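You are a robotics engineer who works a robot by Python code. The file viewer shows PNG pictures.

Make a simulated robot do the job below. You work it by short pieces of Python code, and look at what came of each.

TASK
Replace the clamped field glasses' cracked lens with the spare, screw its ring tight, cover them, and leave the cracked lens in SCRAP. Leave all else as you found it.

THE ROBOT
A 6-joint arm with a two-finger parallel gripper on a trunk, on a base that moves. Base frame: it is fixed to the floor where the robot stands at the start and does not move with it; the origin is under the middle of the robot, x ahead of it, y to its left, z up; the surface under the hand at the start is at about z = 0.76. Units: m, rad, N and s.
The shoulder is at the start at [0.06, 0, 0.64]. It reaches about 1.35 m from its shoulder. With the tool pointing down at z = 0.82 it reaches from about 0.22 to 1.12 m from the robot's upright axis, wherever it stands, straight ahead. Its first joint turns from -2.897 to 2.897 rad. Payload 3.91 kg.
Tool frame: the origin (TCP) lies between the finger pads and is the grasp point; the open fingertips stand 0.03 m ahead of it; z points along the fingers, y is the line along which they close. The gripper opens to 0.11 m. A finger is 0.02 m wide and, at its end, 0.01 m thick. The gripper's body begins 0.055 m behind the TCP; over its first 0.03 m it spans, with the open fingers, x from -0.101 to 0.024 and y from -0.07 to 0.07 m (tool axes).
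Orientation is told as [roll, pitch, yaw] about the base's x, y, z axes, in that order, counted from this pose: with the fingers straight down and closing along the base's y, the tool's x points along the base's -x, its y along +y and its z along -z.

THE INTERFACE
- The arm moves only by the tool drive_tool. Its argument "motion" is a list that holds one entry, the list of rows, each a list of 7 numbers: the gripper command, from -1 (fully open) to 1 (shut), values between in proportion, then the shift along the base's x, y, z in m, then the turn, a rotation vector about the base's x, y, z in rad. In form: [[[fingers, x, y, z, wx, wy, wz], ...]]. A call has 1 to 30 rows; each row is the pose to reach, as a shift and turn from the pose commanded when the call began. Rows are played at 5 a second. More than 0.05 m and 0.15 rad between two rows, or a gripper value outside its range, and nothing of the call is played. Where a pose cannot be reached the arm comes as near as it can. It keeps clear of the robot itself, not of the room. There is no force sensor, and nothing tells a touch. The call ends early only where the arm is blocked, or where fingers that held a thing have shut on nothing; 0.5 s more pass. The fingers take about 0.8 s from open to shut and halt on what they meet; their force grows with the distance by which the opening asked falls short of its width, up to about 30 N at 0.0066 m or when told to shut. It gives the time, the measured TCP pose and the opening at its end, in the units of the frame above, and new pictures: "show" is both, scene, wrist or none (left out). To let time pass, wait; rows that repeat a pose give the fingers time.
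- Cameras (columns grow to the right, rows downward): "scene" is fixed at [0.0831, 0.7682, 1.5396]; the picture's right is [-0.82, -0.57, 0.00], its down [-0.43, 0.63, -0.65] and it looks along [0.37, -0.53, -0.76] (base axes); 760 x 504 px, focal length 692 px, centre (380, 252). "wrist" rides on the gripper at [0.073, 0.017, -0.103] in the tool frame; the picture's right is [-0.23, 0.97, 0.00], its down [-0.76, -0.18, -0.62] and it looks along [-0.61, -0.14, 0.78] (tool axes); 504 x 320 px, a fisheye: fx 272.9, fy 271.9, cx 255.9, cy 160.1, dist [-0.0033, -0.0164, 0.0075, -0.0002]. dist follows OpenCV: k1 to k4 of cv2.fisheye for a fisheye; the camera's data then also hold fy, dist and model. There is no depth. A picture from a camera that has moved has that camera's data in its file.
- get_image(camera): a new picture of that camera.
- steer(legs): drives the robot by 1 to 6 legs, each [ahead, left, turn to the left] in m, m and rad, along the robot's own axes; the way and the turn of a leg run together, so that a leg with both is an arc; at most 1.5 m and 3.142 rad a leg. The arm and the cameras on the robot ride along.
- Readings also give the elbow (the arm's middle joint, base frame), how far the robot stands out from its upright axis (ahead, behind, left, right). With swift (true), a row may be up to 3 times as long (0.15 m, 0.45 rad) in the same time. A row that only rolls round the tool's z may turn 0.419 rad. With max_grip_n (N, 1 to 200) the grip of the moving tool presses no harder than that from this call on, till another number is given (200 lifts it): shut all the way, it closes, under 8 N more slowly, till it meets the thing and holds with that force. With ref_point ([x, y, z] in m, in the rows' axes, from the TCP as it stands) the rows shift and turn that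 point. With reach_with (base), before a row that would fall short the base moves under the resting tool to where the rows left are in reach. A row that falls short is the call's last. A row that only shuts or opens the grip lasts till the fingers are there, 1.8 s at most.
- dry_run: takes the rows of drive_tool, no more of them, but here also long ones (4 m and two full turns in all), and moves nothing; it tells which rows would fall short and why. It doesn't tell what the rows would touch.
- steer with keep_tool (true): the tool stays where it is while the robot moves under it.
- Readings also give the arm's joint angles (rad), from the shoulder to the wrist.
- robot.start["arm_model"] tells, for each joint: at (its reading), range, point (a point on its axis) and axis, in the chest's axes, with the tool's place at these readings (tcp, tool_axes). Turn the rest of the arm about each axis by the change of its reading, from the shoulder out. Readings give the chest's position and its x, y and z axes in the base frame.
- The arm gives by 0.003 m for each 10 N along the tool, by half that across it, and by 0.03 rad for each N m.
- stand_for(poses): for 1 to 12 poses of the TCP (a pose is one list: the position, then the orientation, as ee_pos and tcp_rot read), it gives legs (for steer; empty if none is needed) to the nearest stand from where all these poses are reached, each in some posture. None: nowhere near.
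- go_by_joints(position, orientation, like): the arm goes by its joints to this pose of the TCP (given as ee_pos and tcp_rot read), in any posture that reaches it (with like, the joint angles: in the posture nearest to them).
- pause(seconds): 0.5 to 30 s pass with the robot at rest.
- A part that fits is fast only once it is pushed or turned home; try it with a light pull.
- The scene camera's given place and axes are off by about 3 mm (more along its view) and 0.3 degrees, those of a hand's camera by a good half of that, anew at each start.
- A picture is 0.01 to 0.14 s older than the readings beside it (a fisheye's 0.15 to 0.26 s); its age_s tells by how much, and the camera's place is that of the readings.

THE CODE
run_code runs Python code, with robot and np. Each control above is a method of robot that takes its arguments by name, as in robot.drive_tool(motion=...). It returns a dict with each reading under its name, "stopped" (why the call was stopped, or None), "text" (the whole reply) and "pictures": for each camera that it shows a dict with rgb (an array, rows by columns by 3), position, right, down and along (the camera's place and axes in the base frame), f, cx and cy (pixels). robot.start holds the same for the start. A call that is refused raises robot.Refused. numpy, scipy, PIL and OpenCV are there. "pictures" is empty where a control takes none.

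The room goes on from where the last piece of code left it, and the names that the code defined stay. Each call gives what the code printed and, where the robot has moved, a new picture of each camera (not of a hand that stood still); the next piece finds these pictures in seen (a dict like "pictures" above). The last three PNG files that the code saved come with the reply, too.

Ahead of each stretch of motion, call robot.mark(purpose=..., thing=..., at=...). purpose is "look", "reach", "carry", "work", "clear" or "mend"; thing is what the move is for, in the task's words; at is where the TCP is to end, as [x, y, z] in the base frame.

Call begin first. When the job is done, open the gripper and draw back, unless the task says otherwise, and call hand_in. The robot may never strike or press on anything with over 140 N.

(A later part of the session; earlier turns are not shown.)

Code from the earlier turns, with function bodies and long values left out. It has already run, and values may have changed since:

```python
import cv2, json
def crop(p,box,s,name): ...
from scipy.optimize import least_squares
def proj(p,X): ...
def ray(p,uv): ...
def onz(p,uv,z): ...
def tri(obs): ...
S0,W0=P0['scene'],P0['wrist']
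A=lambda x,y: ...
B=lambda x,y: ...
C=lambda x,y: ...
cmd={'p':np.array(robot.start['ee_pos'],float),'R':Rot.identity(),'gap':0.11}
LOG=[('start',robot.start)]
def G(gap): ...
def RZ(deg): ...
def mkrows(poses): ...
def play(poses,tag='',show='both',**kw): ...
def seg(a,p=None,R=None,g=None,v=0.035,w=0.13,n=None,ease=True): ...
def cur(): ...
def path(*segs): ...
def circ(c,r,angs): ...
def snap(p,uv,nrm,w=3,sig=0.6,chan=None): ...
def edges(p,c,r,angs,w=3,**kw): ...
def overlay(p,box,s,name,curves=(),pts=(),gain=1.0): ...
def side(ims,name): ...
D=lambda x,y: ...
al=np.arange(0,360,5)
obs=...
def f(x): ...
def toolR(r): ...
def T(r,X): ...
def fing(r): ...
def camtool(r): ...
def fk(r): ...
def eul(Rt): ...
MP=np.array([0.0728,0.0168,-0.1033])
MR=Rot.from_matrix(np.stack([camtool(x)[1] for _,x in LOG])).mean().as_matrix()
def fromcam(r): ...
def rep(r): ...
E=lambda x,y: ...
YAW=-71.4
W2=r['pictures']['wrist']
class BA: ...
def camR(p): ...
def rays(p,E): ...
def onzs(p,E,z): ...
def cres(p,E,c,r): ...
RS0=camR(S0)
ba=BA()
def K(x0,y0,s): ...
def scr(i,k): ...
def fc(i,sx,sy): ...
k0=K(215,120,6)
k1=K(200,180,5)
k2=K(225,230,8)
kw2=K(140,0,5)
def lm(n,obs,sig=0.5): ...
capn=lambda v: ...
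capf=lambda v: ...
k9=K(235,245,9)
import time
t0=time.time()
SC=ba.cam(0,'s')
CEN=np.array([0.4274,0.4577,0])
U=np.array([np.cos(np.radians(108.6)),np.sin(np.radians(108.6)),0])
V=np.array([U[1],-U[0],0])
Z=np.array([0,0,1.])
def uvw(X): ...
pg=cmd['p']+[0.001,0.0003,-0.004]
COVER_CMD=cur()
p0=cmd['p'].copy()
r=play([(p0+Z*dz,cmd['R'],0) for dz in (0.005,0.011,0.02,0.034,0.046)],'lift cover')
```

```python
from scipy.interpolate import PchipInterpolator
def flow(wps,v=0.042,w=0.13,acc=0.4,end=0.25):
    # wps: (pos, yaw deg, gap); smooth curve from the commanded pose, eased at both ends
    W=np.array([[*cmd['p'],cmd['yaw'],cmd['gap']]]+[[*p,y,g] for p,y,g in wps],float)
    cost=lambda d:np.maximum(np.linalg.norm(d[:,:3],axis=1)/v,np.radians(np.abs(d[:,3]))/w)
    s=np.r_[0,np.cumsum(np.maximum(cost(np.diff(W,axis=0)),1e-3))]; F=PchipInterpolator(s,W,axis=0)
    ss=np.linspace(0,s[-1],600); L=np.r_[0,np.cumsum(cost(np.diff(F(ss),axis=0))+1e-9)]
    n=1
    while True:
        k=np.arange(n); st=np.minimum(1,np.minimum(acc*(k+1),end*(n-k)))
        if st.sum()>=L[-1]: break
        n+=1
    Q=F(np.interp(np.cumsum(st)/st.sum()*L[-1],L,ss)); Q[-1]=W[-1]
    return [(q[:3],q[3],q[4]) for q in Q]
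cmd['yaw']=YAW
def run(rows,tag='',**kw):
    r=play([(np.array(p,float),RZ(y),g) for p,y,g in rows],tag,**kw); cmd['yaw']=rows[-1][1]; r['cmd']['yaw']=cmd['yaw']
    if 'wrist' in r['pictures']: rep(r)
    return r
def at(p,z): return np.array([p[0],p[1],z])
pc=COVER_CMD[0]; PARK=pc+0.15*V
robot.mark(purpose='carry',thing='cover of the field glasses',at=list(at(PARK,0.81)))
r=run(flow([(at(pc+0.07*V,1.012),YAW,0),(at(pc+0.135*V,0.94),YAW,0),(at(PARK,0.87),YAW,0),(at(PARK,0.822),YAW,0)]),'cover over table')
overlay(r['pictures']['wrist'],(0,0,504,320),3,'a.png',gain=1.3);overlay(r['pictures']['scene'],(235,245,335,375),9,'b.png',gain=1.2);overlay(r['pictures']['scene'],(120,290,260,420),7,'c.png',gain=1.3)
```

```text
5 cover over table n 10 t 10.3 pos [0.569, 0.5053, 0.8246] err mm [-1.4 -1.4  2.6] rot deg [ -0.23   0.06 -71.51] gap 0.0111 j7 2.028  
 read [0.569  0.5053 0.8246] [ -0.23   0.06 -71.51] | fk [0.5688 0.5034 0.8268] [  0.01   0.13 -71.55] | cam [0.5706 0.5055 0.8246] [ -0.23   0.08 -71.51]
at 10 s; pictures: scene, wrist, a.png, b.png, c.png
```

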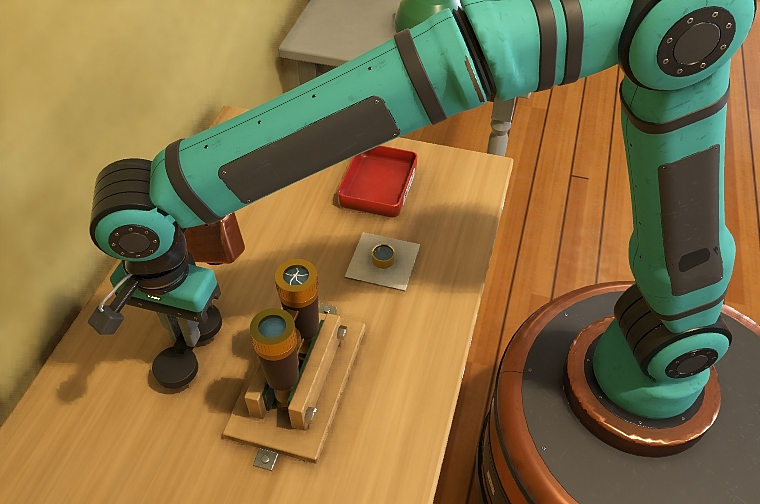

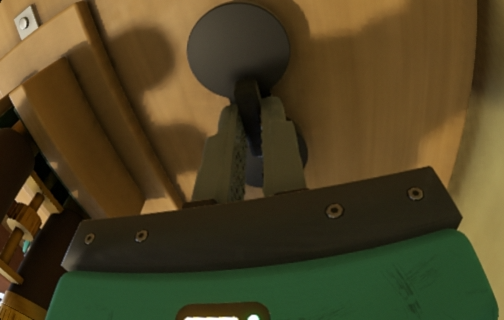

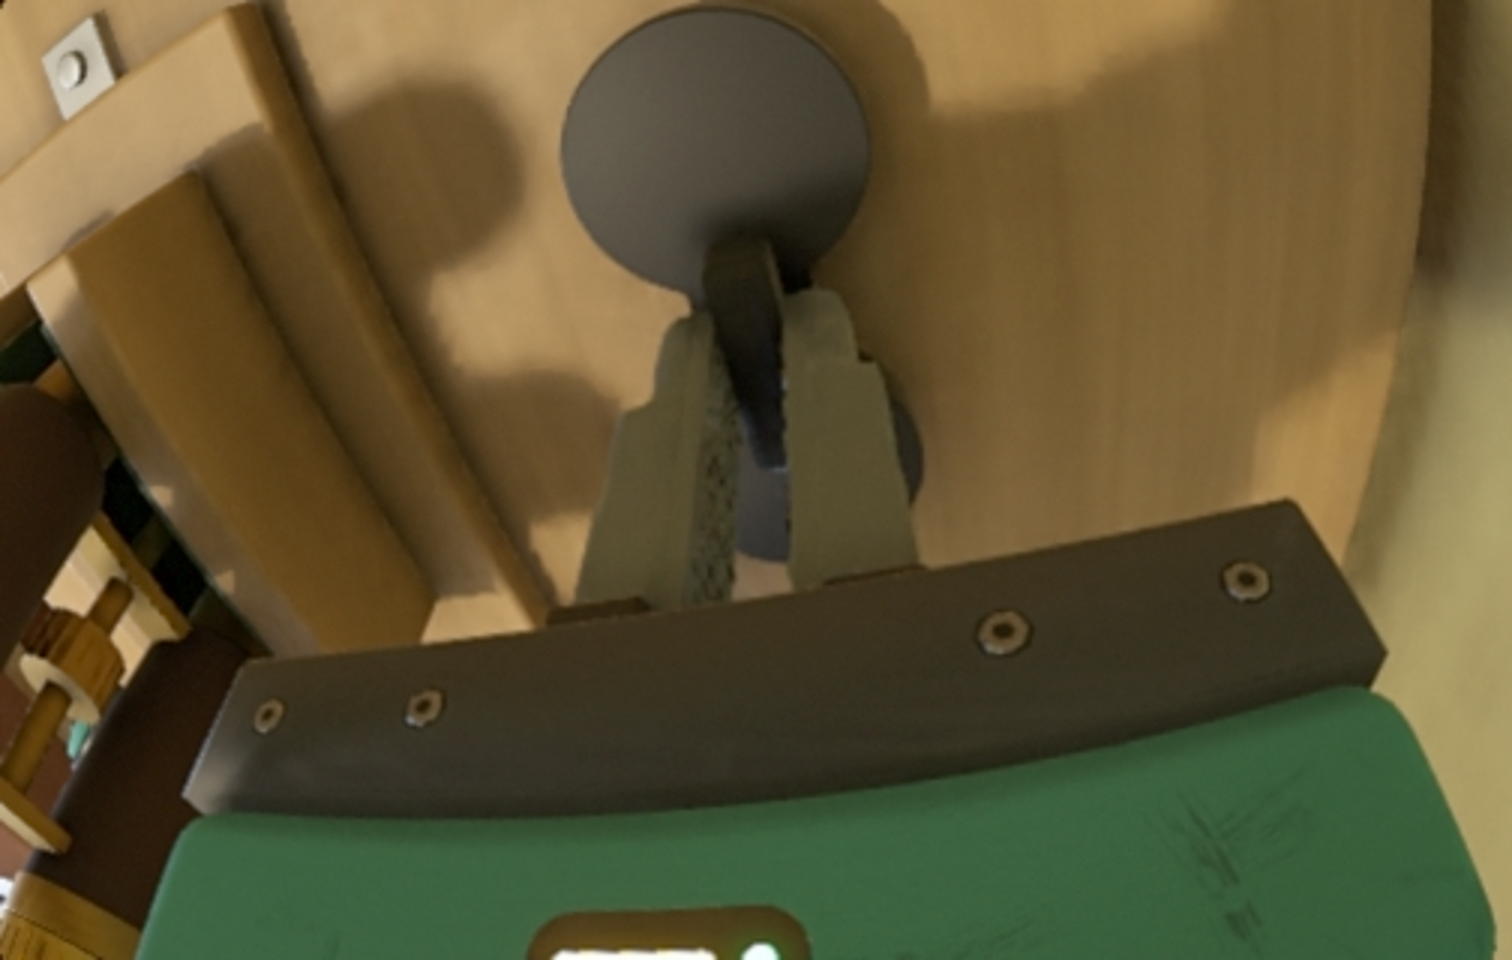

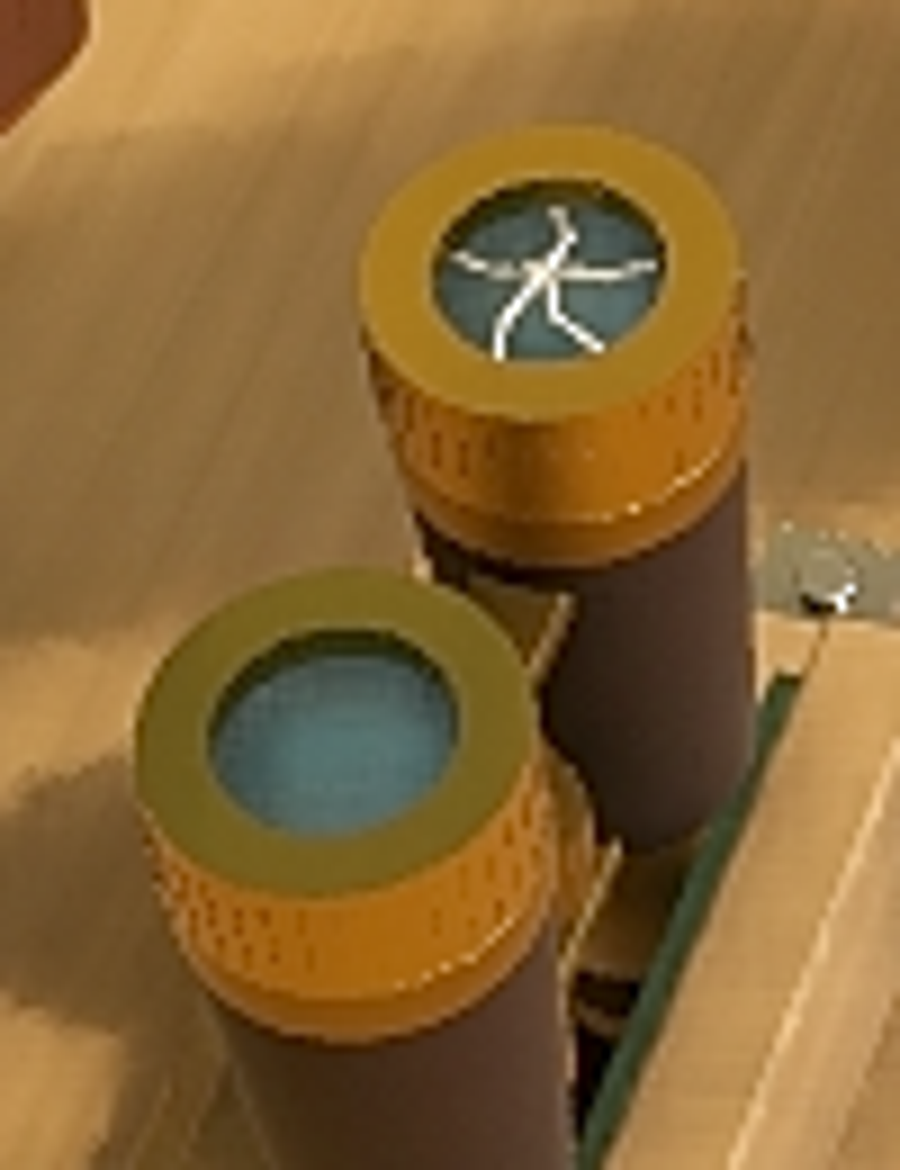

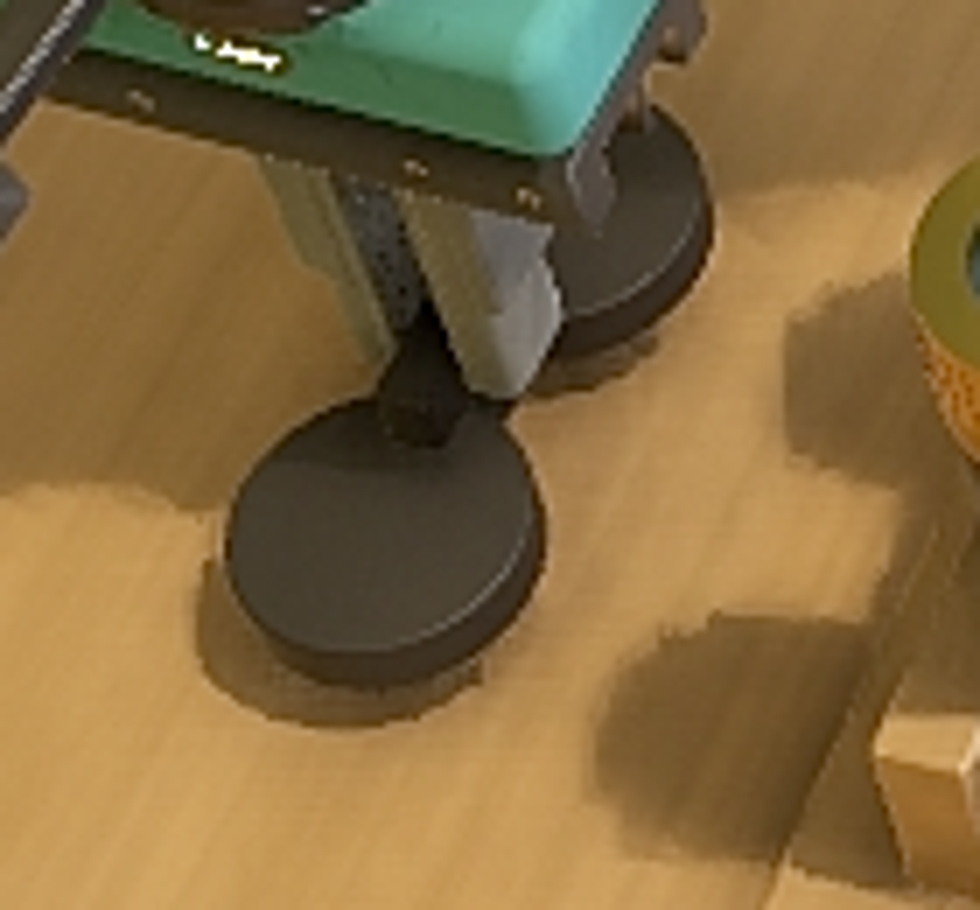

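```python
k5=K(120,290,7);kw5=K(0,0,3);k4=K(225,220,7);k9=K(235,245,9)
for i,k,uv in [(5,3,k5(140,101)),(5,2,k5(416,169)),(5,1,k5(528,197)),(4,2,k4(407,63)),(4,1,k4(560,94))]: ba.pt(i,'s',scr(i,k),uv,0.3,'scr')
lm('b1',[(5,'w',kw5(70,69))]); lm('bc2',[(5,'w',kw5(226,7))],0.8)
lm('t1',[(5,'w',kw5(40,58)),(0,'s',A(324,1079)),(0,'w',C(1168,11))],0.7)
lm('t2',[(5,'w',kw5(97,14)),(0,'s',A(241,1057)),(0,'w',C(1195,68))],0.7)
lm('bb2',[(5,'w',kw5(260,2)),(0,'s',A(102,939))],0.8)
lm('jb',[(5,'w',kw5(200,170)),(0,'s',A(222,835))],0.8)
S5=LOG[5][1]['pictures']['scene']
def scam(i):
    p=ba.cam(0,'s'); p['rgb']=LOG[i][1]['pictures']['scene']['rgb']; return p
ba.add('ring',[0.9325,0.0236,0.0145])
rn=lambda v:([v['cap'][0],v['cap'][1],v['ring'][0]],v['ring'][1]); rf=lambda v:([v['cap'][2],v['cap'][3],v['ring'][0]],v['ring'][1])
rni=lambda v:([v['cap'][0],v['cap'][1],v['ring'][0]],v['ring'][2]); rfi=lambda v:([v['cap'][2],v['cap'][3],v['ring'][0]],v['ring'][2])
p=scam(5);Es=[]
for fn,an in [(rn,np.arange(-40,50,6)),(rf,np.arange(-130,50,6)),(rni,np.arange(0,360,8)),(rfi,np.arange(0,360,8))]:
    Es.append(edges(p,*fn(ba.v),an,w=2)); ba.ci(5,'s',fn,Es[-1],tag='ring')
ba.solve();ba.show('sc','wm','cap','ring','b1','t1','t2','bc2','bb2','jb','c1','c2','c3','c4','lt');print(ba.tool(5)[0])
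p=scam(5)
overlay(p,(235,245,335,375),9,'a.png',[circ(*fn(ba.v),al) for fn in(rn,rf,rni,rfi)]+[circ(np.array(fn(ba.v)[0])-Z*0.02,fn(ba.v)[1],al) for fn in (rn,rf)])
p=scam(0)
overlay(p,(235,245,335,375),9,'b.png',[circ(*fn(ba.v),al) for fn in(capn,capf)]+[circ(np.array(fn(ba.v)[0])-Z*0.011,fn(ba.v)[1],al) for fn in (capn,capf)])
```

```text
cost 75.5 632
sc [ 0.0017  0.001  -0.0011 -0.0012 -0.0033  0.0011] +- [1.3 1.3 1.5 1.4 1.4 1.9]
wm [-0.0001  0.0014 -0.0001  0.0015 -0.0002  0.0008] +- [0.4 0.2 0.9 1.2 1.5 1.6]
cap [0.416  0.4918 0.4388 0.4239 0.9356 0.0273] +- [0.4 0.4 0.4 0.5 1.1 0.1]
ring [0.9331 0.0235 0.0147] +- [1.1 0.2 0.2]
b1 [0.392  0.5633 0.7648] +- [0.7 0.7 1.3]
t1 [0.378  0.5688 0.763 ] +- [0.8 0.7 1.4]
t2 [0.4007 0.5759 0.7607] +- [0.8 0.7 1.4]
bc2 [0.4519 0.5704 0.7717] +- [0.8 0.7 1.5]
bb2 [0.4532 0.5701 0.7598] +- [1.  0.8 1.8]
jb [0.4407 0.5343 0.7741] +- [0.9 0.8 1.5]
c1 [0.4792 0.289  0.7619] +- [2.6 3.  5.7]
c2 [0.3937 0.2607 0.763 ] +- [0.8 1.7 2.7]
c3 [0.4208 0.1806 0.7684] +- [1.  2.4 3.1]
c4 [0.5054 0.2071 0.7663] +- [1.5 2.7 3.6]
lt [0.4493 0.2356 0.7829] +- [0.9 1.8 2.5]
[0.5702 0.5051 0.825 ]
at 10 s; pictures: a.png, b.png
```

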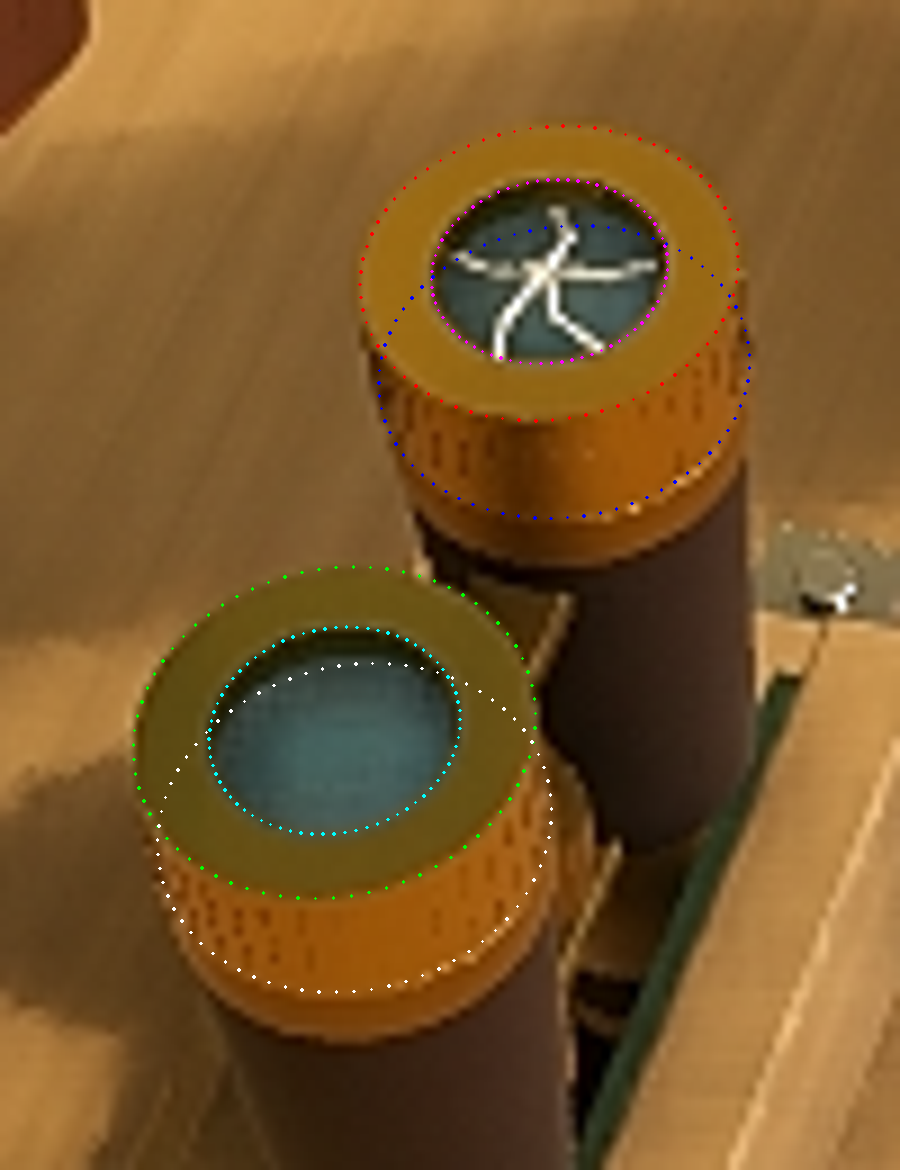

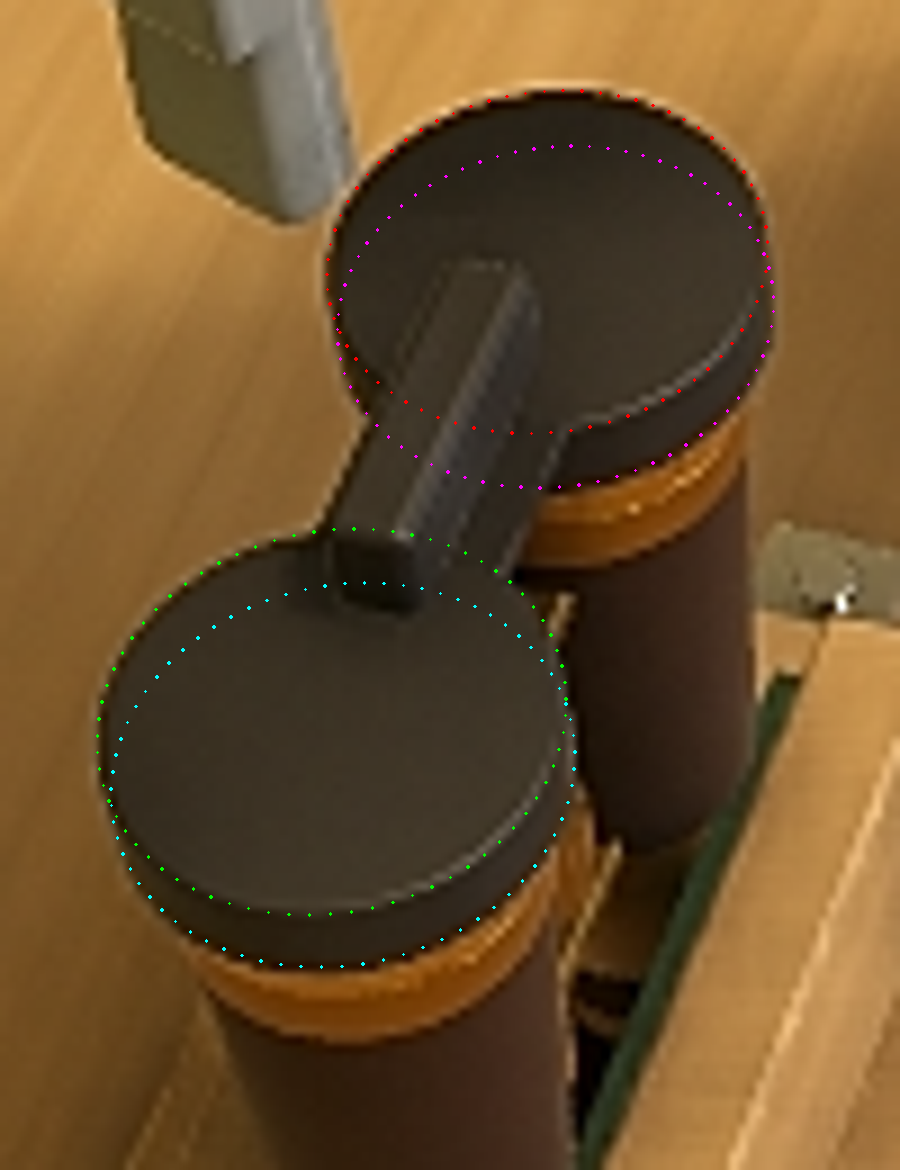

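```python
robot.mark(purpose='carry',thing='cover of the field glasses',at=list(at(PARK,0.807)))
r=run([(at(PARK,z),YAW,0) for z in (0.813,0.8065,0.8035)],'cover down')
a=overlay(r['pictures']['scene'],(120,290,260,420),5,None,gain=1.3)
PARK_CMD=cmd['p'].copy()
RING=np.array([0.4388,0.4239,0.933]); OFF=np.array([0.0005,0.0013,-0.0025])  # command minus reached
robot.mark(purpose='clear',thing='cover of the field glasses',at=list(at(PARK,0.86)))
r=run([(PARK_CMD,YAW,0.03)],'cover released')
b=overlay(r['pictures']['scene'],(120,290,260,420),5,None,gain=1.3); side([a,b],'a.png')
side([overlay(LOG[i][1]['pictures']['wrist'],(170,0,330,200),3,None,gain=1.3) for i in (5,6,7)],'b.png')
```

```text
6 cover down n 3 t 11.2 pos [0.5705, 0.5052, 0.8088] err mm [ 0.1 -1.5  5.3] rot deg [ -0.06   0.06 -71.51] gap 0.0111 j7 2.028  
 read [0.5705 0.5052 0.8088] [ -0.06   0.06 -71.51] | fk [0.5682 0.5023 0.8111] [  0.12   0.07 -71.51] | cam [0.5707 0.5047 0.8089] [ -0.14   0.11 -71.5 ]
7 cover released n 1 t 11.8 pos [0.57, 0.5041, 0.8053] err mm [-0.4 -2.6  1.8] rot deg [ -0.11  -0.06 -71.51] gap 0.0297 j7 2.028  
 read [0.57   0.5041 0.8053] [ -0.11  -0.06 -71.51] | fk [0.5687 0.5028 0.8085] [  0.11   0.06 -71.51] | cam [0.5699 0.5048 0.8057] [ -0.18   0.04 -71.46]
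at 12 s; pictures: scene, wrist, a.png, b.png
```

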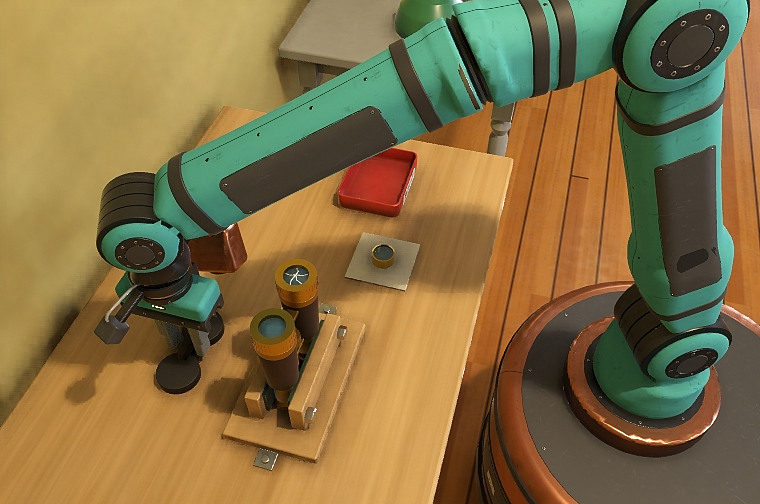

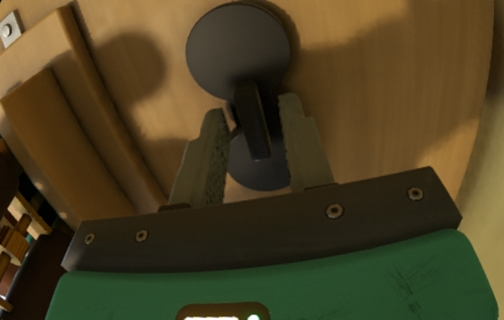

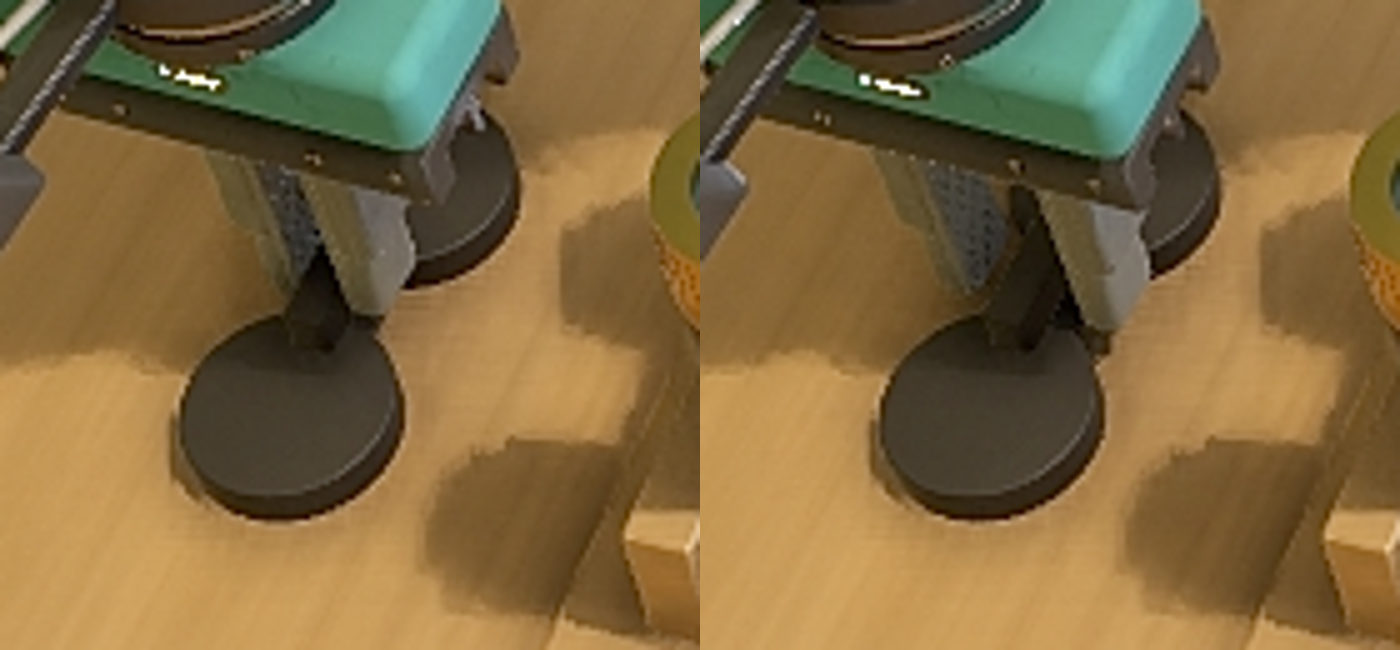

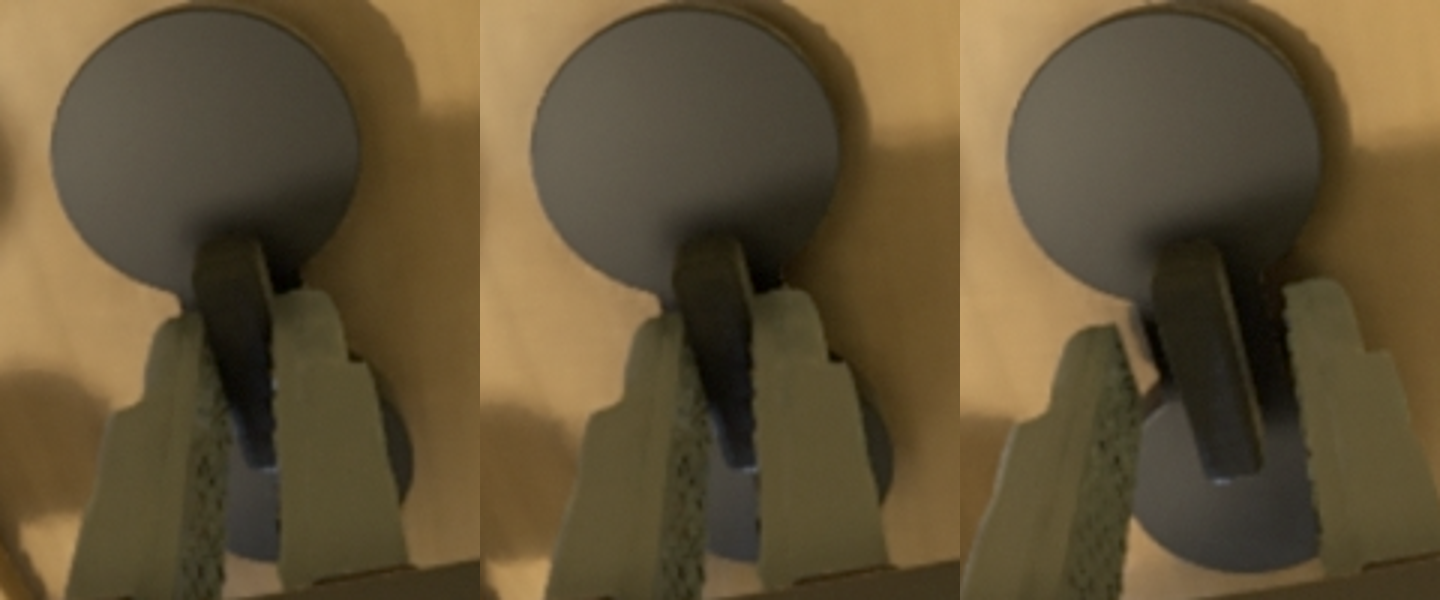

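```python
Y0=-108
robot.mark(purpose='reach',thing="cracked lens's ring",at=list(at(RING,0.949)))
rc=RING+OFF
r=run(flow([(at(PARK,0.86),YAW,0.033),(at(PARK-0.02*V,0.95),YAW-10,0.045),(at(rc+0.06*V+0.012*U,0.995),YAW-24,0.056),(at(rc,0.985),Y0,0.062)]),'above ring')
def wcam(i): ba.frame(i); ba.solve(only=['f%d'%i]); return ba.cam(i,'w')
p=wcam(8)
overlay(p,(140,0,380,220),5,'a.png',[circ(*fn(ba.v),al) for fn in(rn,rf,rni,rfi)],gain=1.2)
```

```text
8 above ring n 10 t 14.5 pos [0.4383, 0.4223, 0.9872] err mm [-1.  -2.9  2.2] rot deg [   0.     -0.23 -107.83] gap 0.0632 j7 2.728  
 read [0.4383 0.4223 0.9872] [   0.     -0.23 -107.83] | fk [0.436  0.4213 0.9879] [   0.07   -0.25 -107.98] | cam [0.4386 0.4229 0.9865] [  -0.08   -0.26 -107.84]
cost 78.4 650
at 15 s; pictures: scene, wrist, a.png
```

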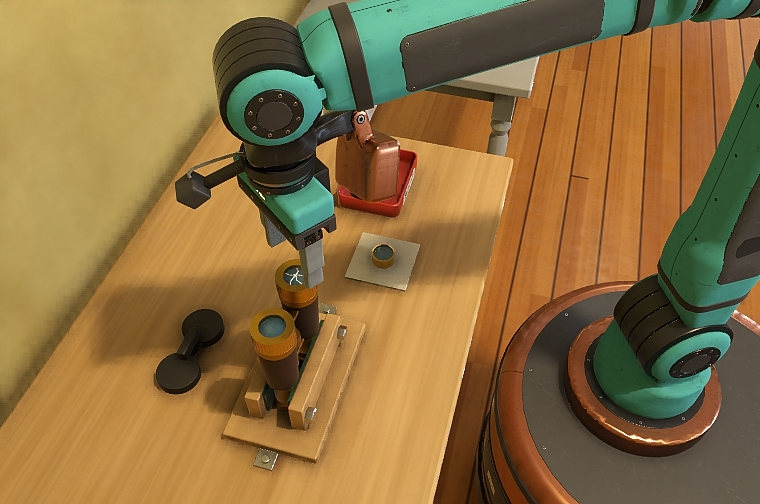

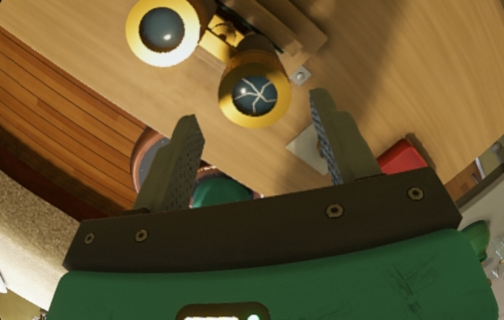

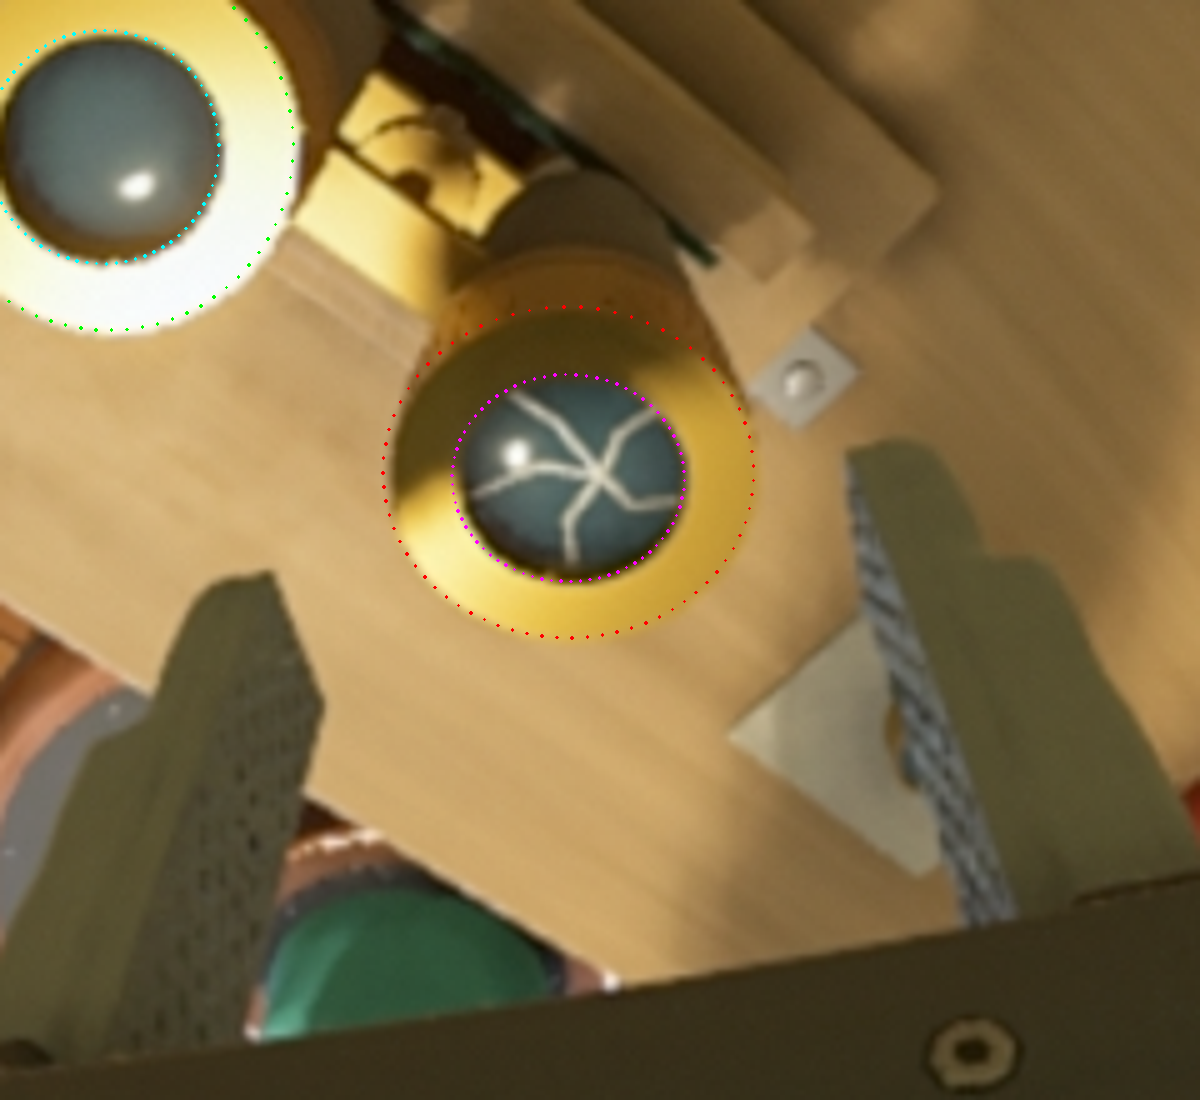

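```python
p=ba.cam(8,'w')
for fn,an in [(rni,np.arange(0,360,8)),(rfi,np.arange(130,360,8))]: ba.ci(8,'w',fn,edges(p,*fn(ba.v),an,w=3),tag='ring')
lm('c2',[(8,'w',kw2(728,738))]);lm('c3',[(8,'w',kw2(922,877))])
ba.pri['bb2']=(np.array([0.453,0.570,0.762]),np.array([1,1,.001]))
for n in('c1','c2','c3','c4'): ba.pri[n]=(at(ba.v[n],0.764),np.array([1,1,.0015]))
ba.solve();ba.show('wm','cap','ring','lt');t,Rt=ba.tool(8);print(t,eul(Rt))
RING=np.array(rf(ba.v)[0]); d=RING-t; print('delta',d)
tgt=at(cmd['p']+d,0.949-0.002)
robot.mark(purpose='reach',thing="cracked lens's ring",at=list(at(RING,0.949)))
r=run([(at(tgt,z),Y0,0.062) for z in (0.974,0.960,0.951,0.947)],'at ring')
p=wcam(9)
for fn,an in [(rni,np.arange(0,360,8)),(rfi,np.arange(130,360,8))]: ba.ci(9,'w',fn,edges(p,*fn(ba.v),an,w=3),tag='ring')
ba.solve(only=['f9','cap','ring']);t,Rt=ba.tool(9);RING=np.array(rf(ba.v)[0]);print(t,eul(Rt),'ring',RING,'in tool',(RING-t)@Rt)
overlay(ba.cam(9,'w'),(100,0,380,220),5,'a.png',[circ(*fn(ba.v),al) for fn in(rn,rf,rni,rfi)],gain=1.2);overlay(scam(9),(235,225,345,375),7,'b.png',gain=1.2)
```

```text
cost 83.0 743
wm [-0.0001  0.0014 -0.0004  0.0017  0.0004  0.0005] +- [0.4 0.2 0.8 1.1 1.4 1.6]
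cap [0.416  0.4915 0.4389 0.4236 0.9356 0.0273] +- [0.3 0.4 0.3 0.4 0.8 0.1]
ring [0.9332 0.0235 0.0145] +- [0.8 0.2 0.1]
lt [0.4496 0.2346 0.7822] +- [0.8 1.7 2.1]
[0.4383 0.4234 0.9868] [  -0.048    -0.299  -107.9004]
delta [ 0.0006  0.0002 -0.0536]
9 at ring n 4 t 15.8 pos [0.4392, 0.4227, 0.9488] err mm [-0.7 -2.7  1.8] rot deg [   0.     -0.23 -107.83] gap 0.0632 j7 2.726  
 read [0.4392 0.4227 0.9488] [   0.     -0.23 -107.83] | fk [0.437  0.4225 0.9511] [   0.09   -0.2  -107.85] | cam [0.4389 0.4233 0.9504] [  -0.14   -0.3  -107.84]
cost 86.0 761
cost 89.2 835
[0.4393 0.424  0.95  ] [  -0.036    -0.288  -107.8177] ring [0.4389 0.4236 0.9332] in tool [-0.0004 -0.0002  0.0168]
at 16 s; pictures: scene, wrist, a.png, b.png
```

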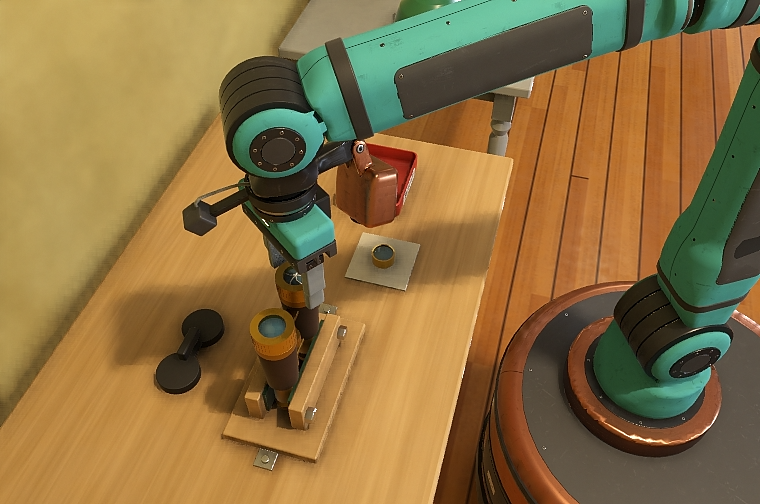

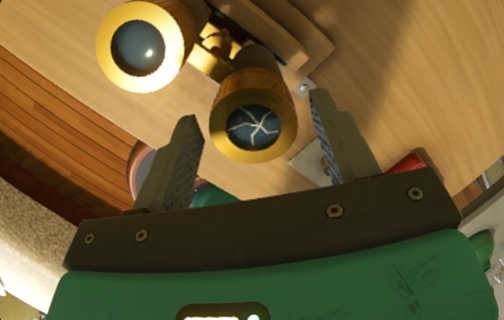

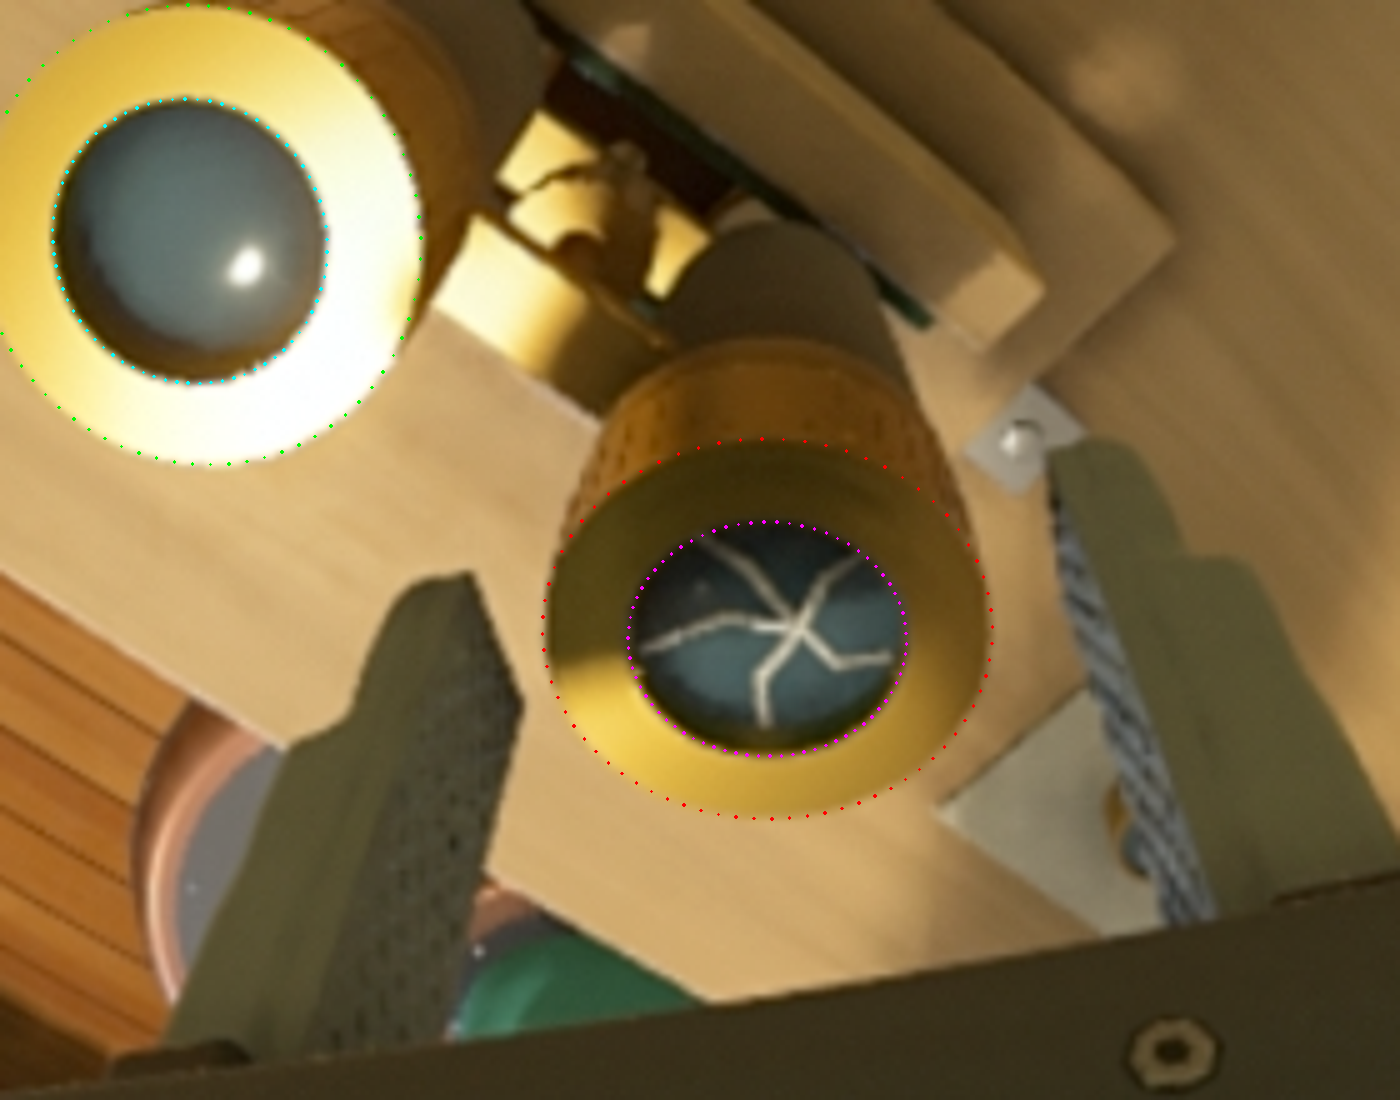

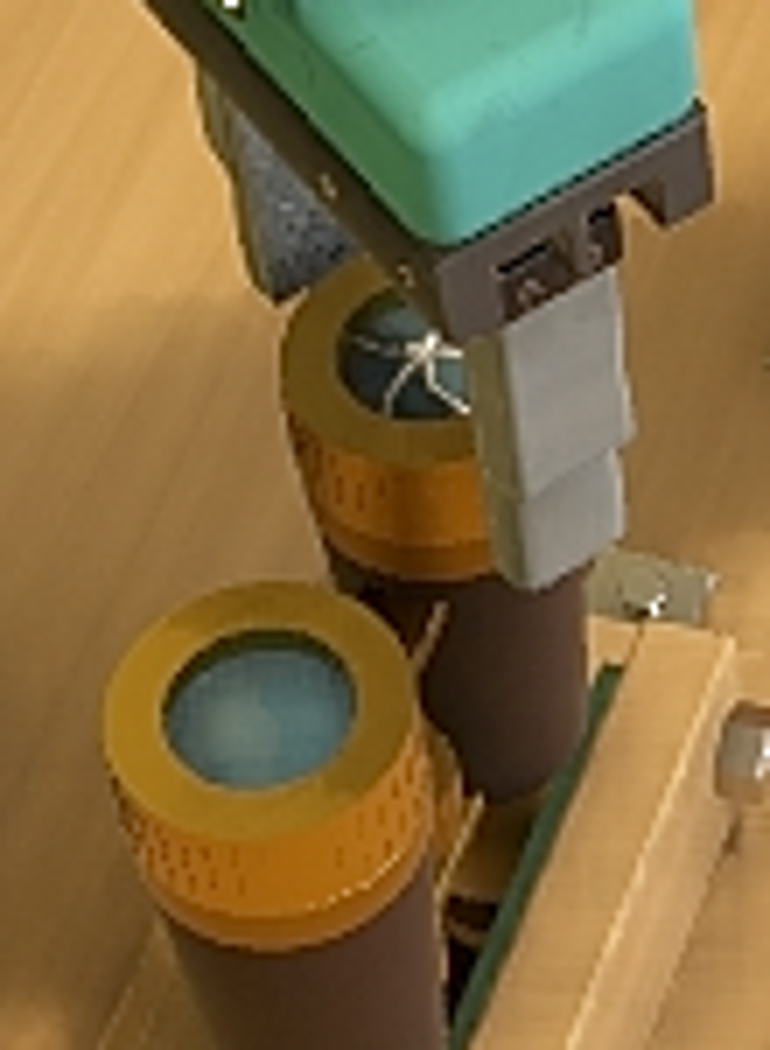

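```python
RC=cmd['p'].copy()+[-0.0003,-0.0003,0]
print(robot.dry_run(motion=[mkrows([(RC,RZ(Y0+a),0) for a in np.arange(20,330,20).tolist()+[328]])])['text'])
robot.mark(purpose='work',thing="cracked lens's ring",at=list(at(RING,0.952)))
r=run([(RC,Y0,0)],'grip ring',max_grip_n=200)
def turn(y1,z1,step=20,first=8,last=8,g=0,xy=None):
    y0=cmd['yaw'];p0=cmd['p'].copy();p1=at(p0 if xy is None else xy,z1);L=abs(y1-y0)
    n=int(np.ceil(max(L-first-last,1e-6)/step)); s=np.r_[first,first+np.arange(1,n+1)*(L-first-last)/n,L]/L
    return [(p0+(p1-p0)*t,y0+(y1-y0)*t,g) for t in s]
r=run(turn(Y0+165,RC[2]+0.002),'unscrew 1')
side([overlay(LOG[i][1]['pictures']['wrist'],(160,30,360,200),4,None,gain=1.2) for i in (10,11)],'a.png')
overlay(scam(11),(235,225,345,375),7,'b.png',gain=1.2)
```

```text
would fall short: row 10, 11, 12, 13, 14, 15, 16, 17 (row 10: joint 6 at its end (1 is at the shoulder); short by 0.001 m and 2.496 rad; another posture of the arm reaches the last pose; with reach_with the robot looks for a place from which the rows are in reach)
10 grip ring n 1 t 16.8 pos [0.4397, 0.4232, 0.9471] err mm [ 0.1 -1.9  0.1] rot deg [   0.     -0.11 -107.83] gap 0.046 j7 2.726  
 read [0.4397 0.4232 0.9471] [   0.     -0.11 -107.83] | fk [0.4363 0.4224 0.9498] [   0.08   -0.09 -107.86] | cam [0.4408 0.4245 0.9494] [  -0.12   -0.12 -107.86]
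11 unscrew 1 n 10 t 19.5 pos [0.439, 0.4236, 0.9486] err mm [-0.6 -1.5 -0.4] rot deg [-0.06 -0.06 57.01] gap 0.046 j7 -0.155  
 read [0.439  0.4236 0.9486] [-0.06 -0.06 57.01] | fk [0.4364 0.4208 0.9517] [-0.03 -0.31 57.06] | cam [0.4401 0.4235 0.9498] [-0.13 -0.09 57.18]
at 19 s; pictures: scene, wrist, a.png, b.png
```

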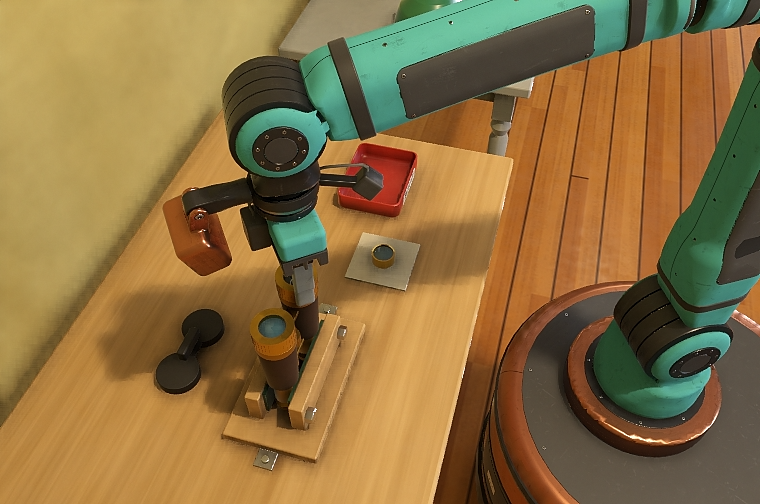

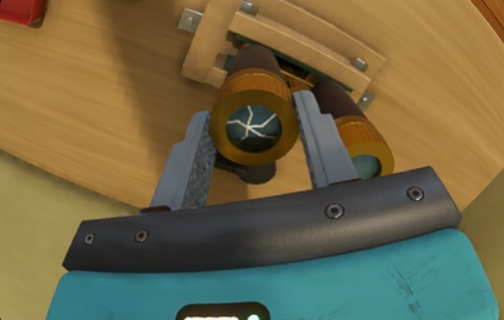

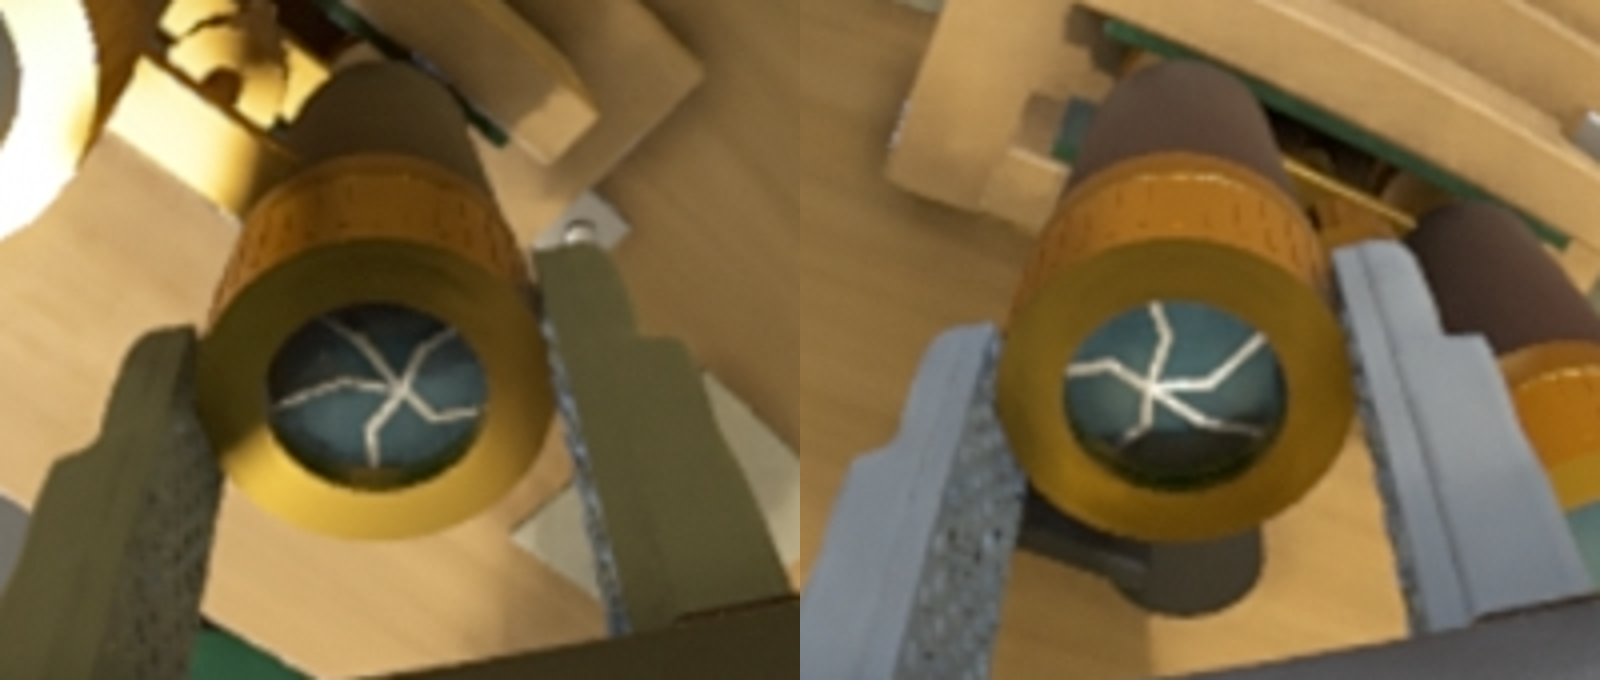

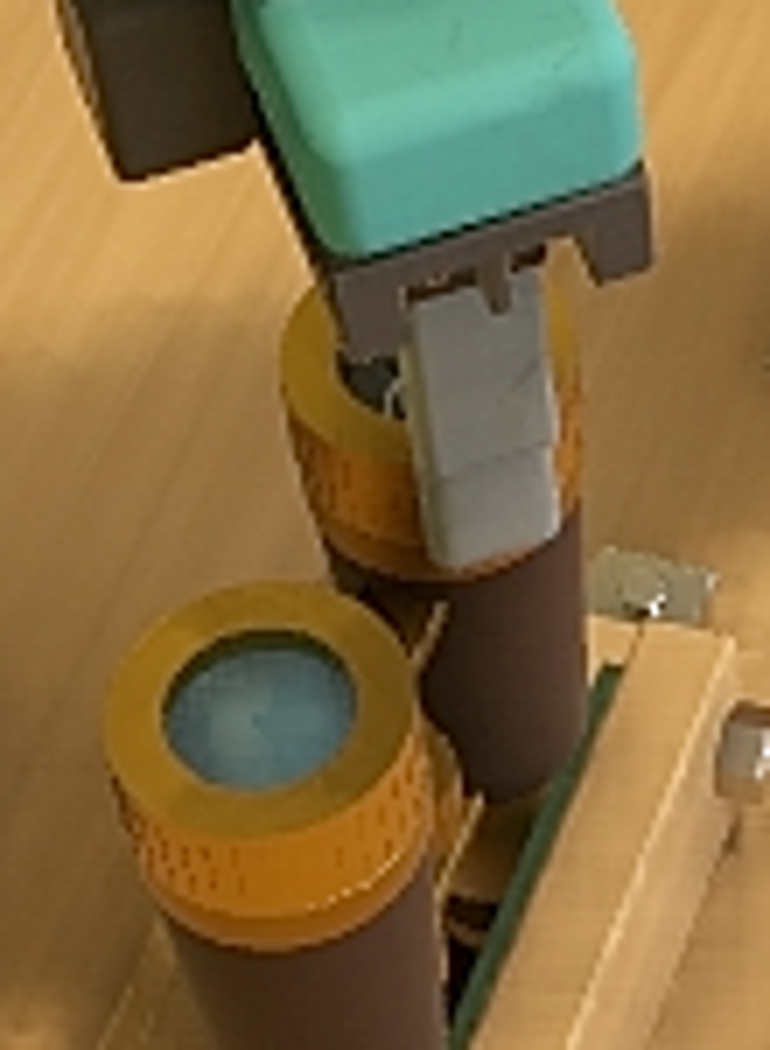

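```python
rows=turn(217,0.9522)
d=robot.dry_run(motion=[mkrows([(p,RZ(y),g) for p,y,g in rows])])['text'];print(d)
if 'every row' in d:
    r=run(rows,'unscrew 2')
    side([overlay(LOG[i][1]['pictures']['wrist'],(190,40,320,180),4,None,gain=1.2) for i in (10,11,12)],'a.png')
    side([overlay(scam(i),(265,245,335,325),7,None,gain=1.2) for i in (10,11,12)],'b.png')
```

```text
every row is in reach
12 unscrew 2 n 10 t 22.1 pos [0.4394, 0.4234, 0.9482] err mm [-0.2 -1.7 -4. ] rot deg [   0.     -0.23 -142.95] gap 0.046 j7 -2.948  
 read [0.4394 0.4234 0.9482] [   0.     -0.23 -142.95] | fk [0.4371 0.4217 0.9517] [  -0.02    0.03 -142.91] | cam [0.4408 0.4234 0.9497] [   0.     -0.1  -142.81]
at 22 s; pictures: scene, wrist, a.png, b.png
```

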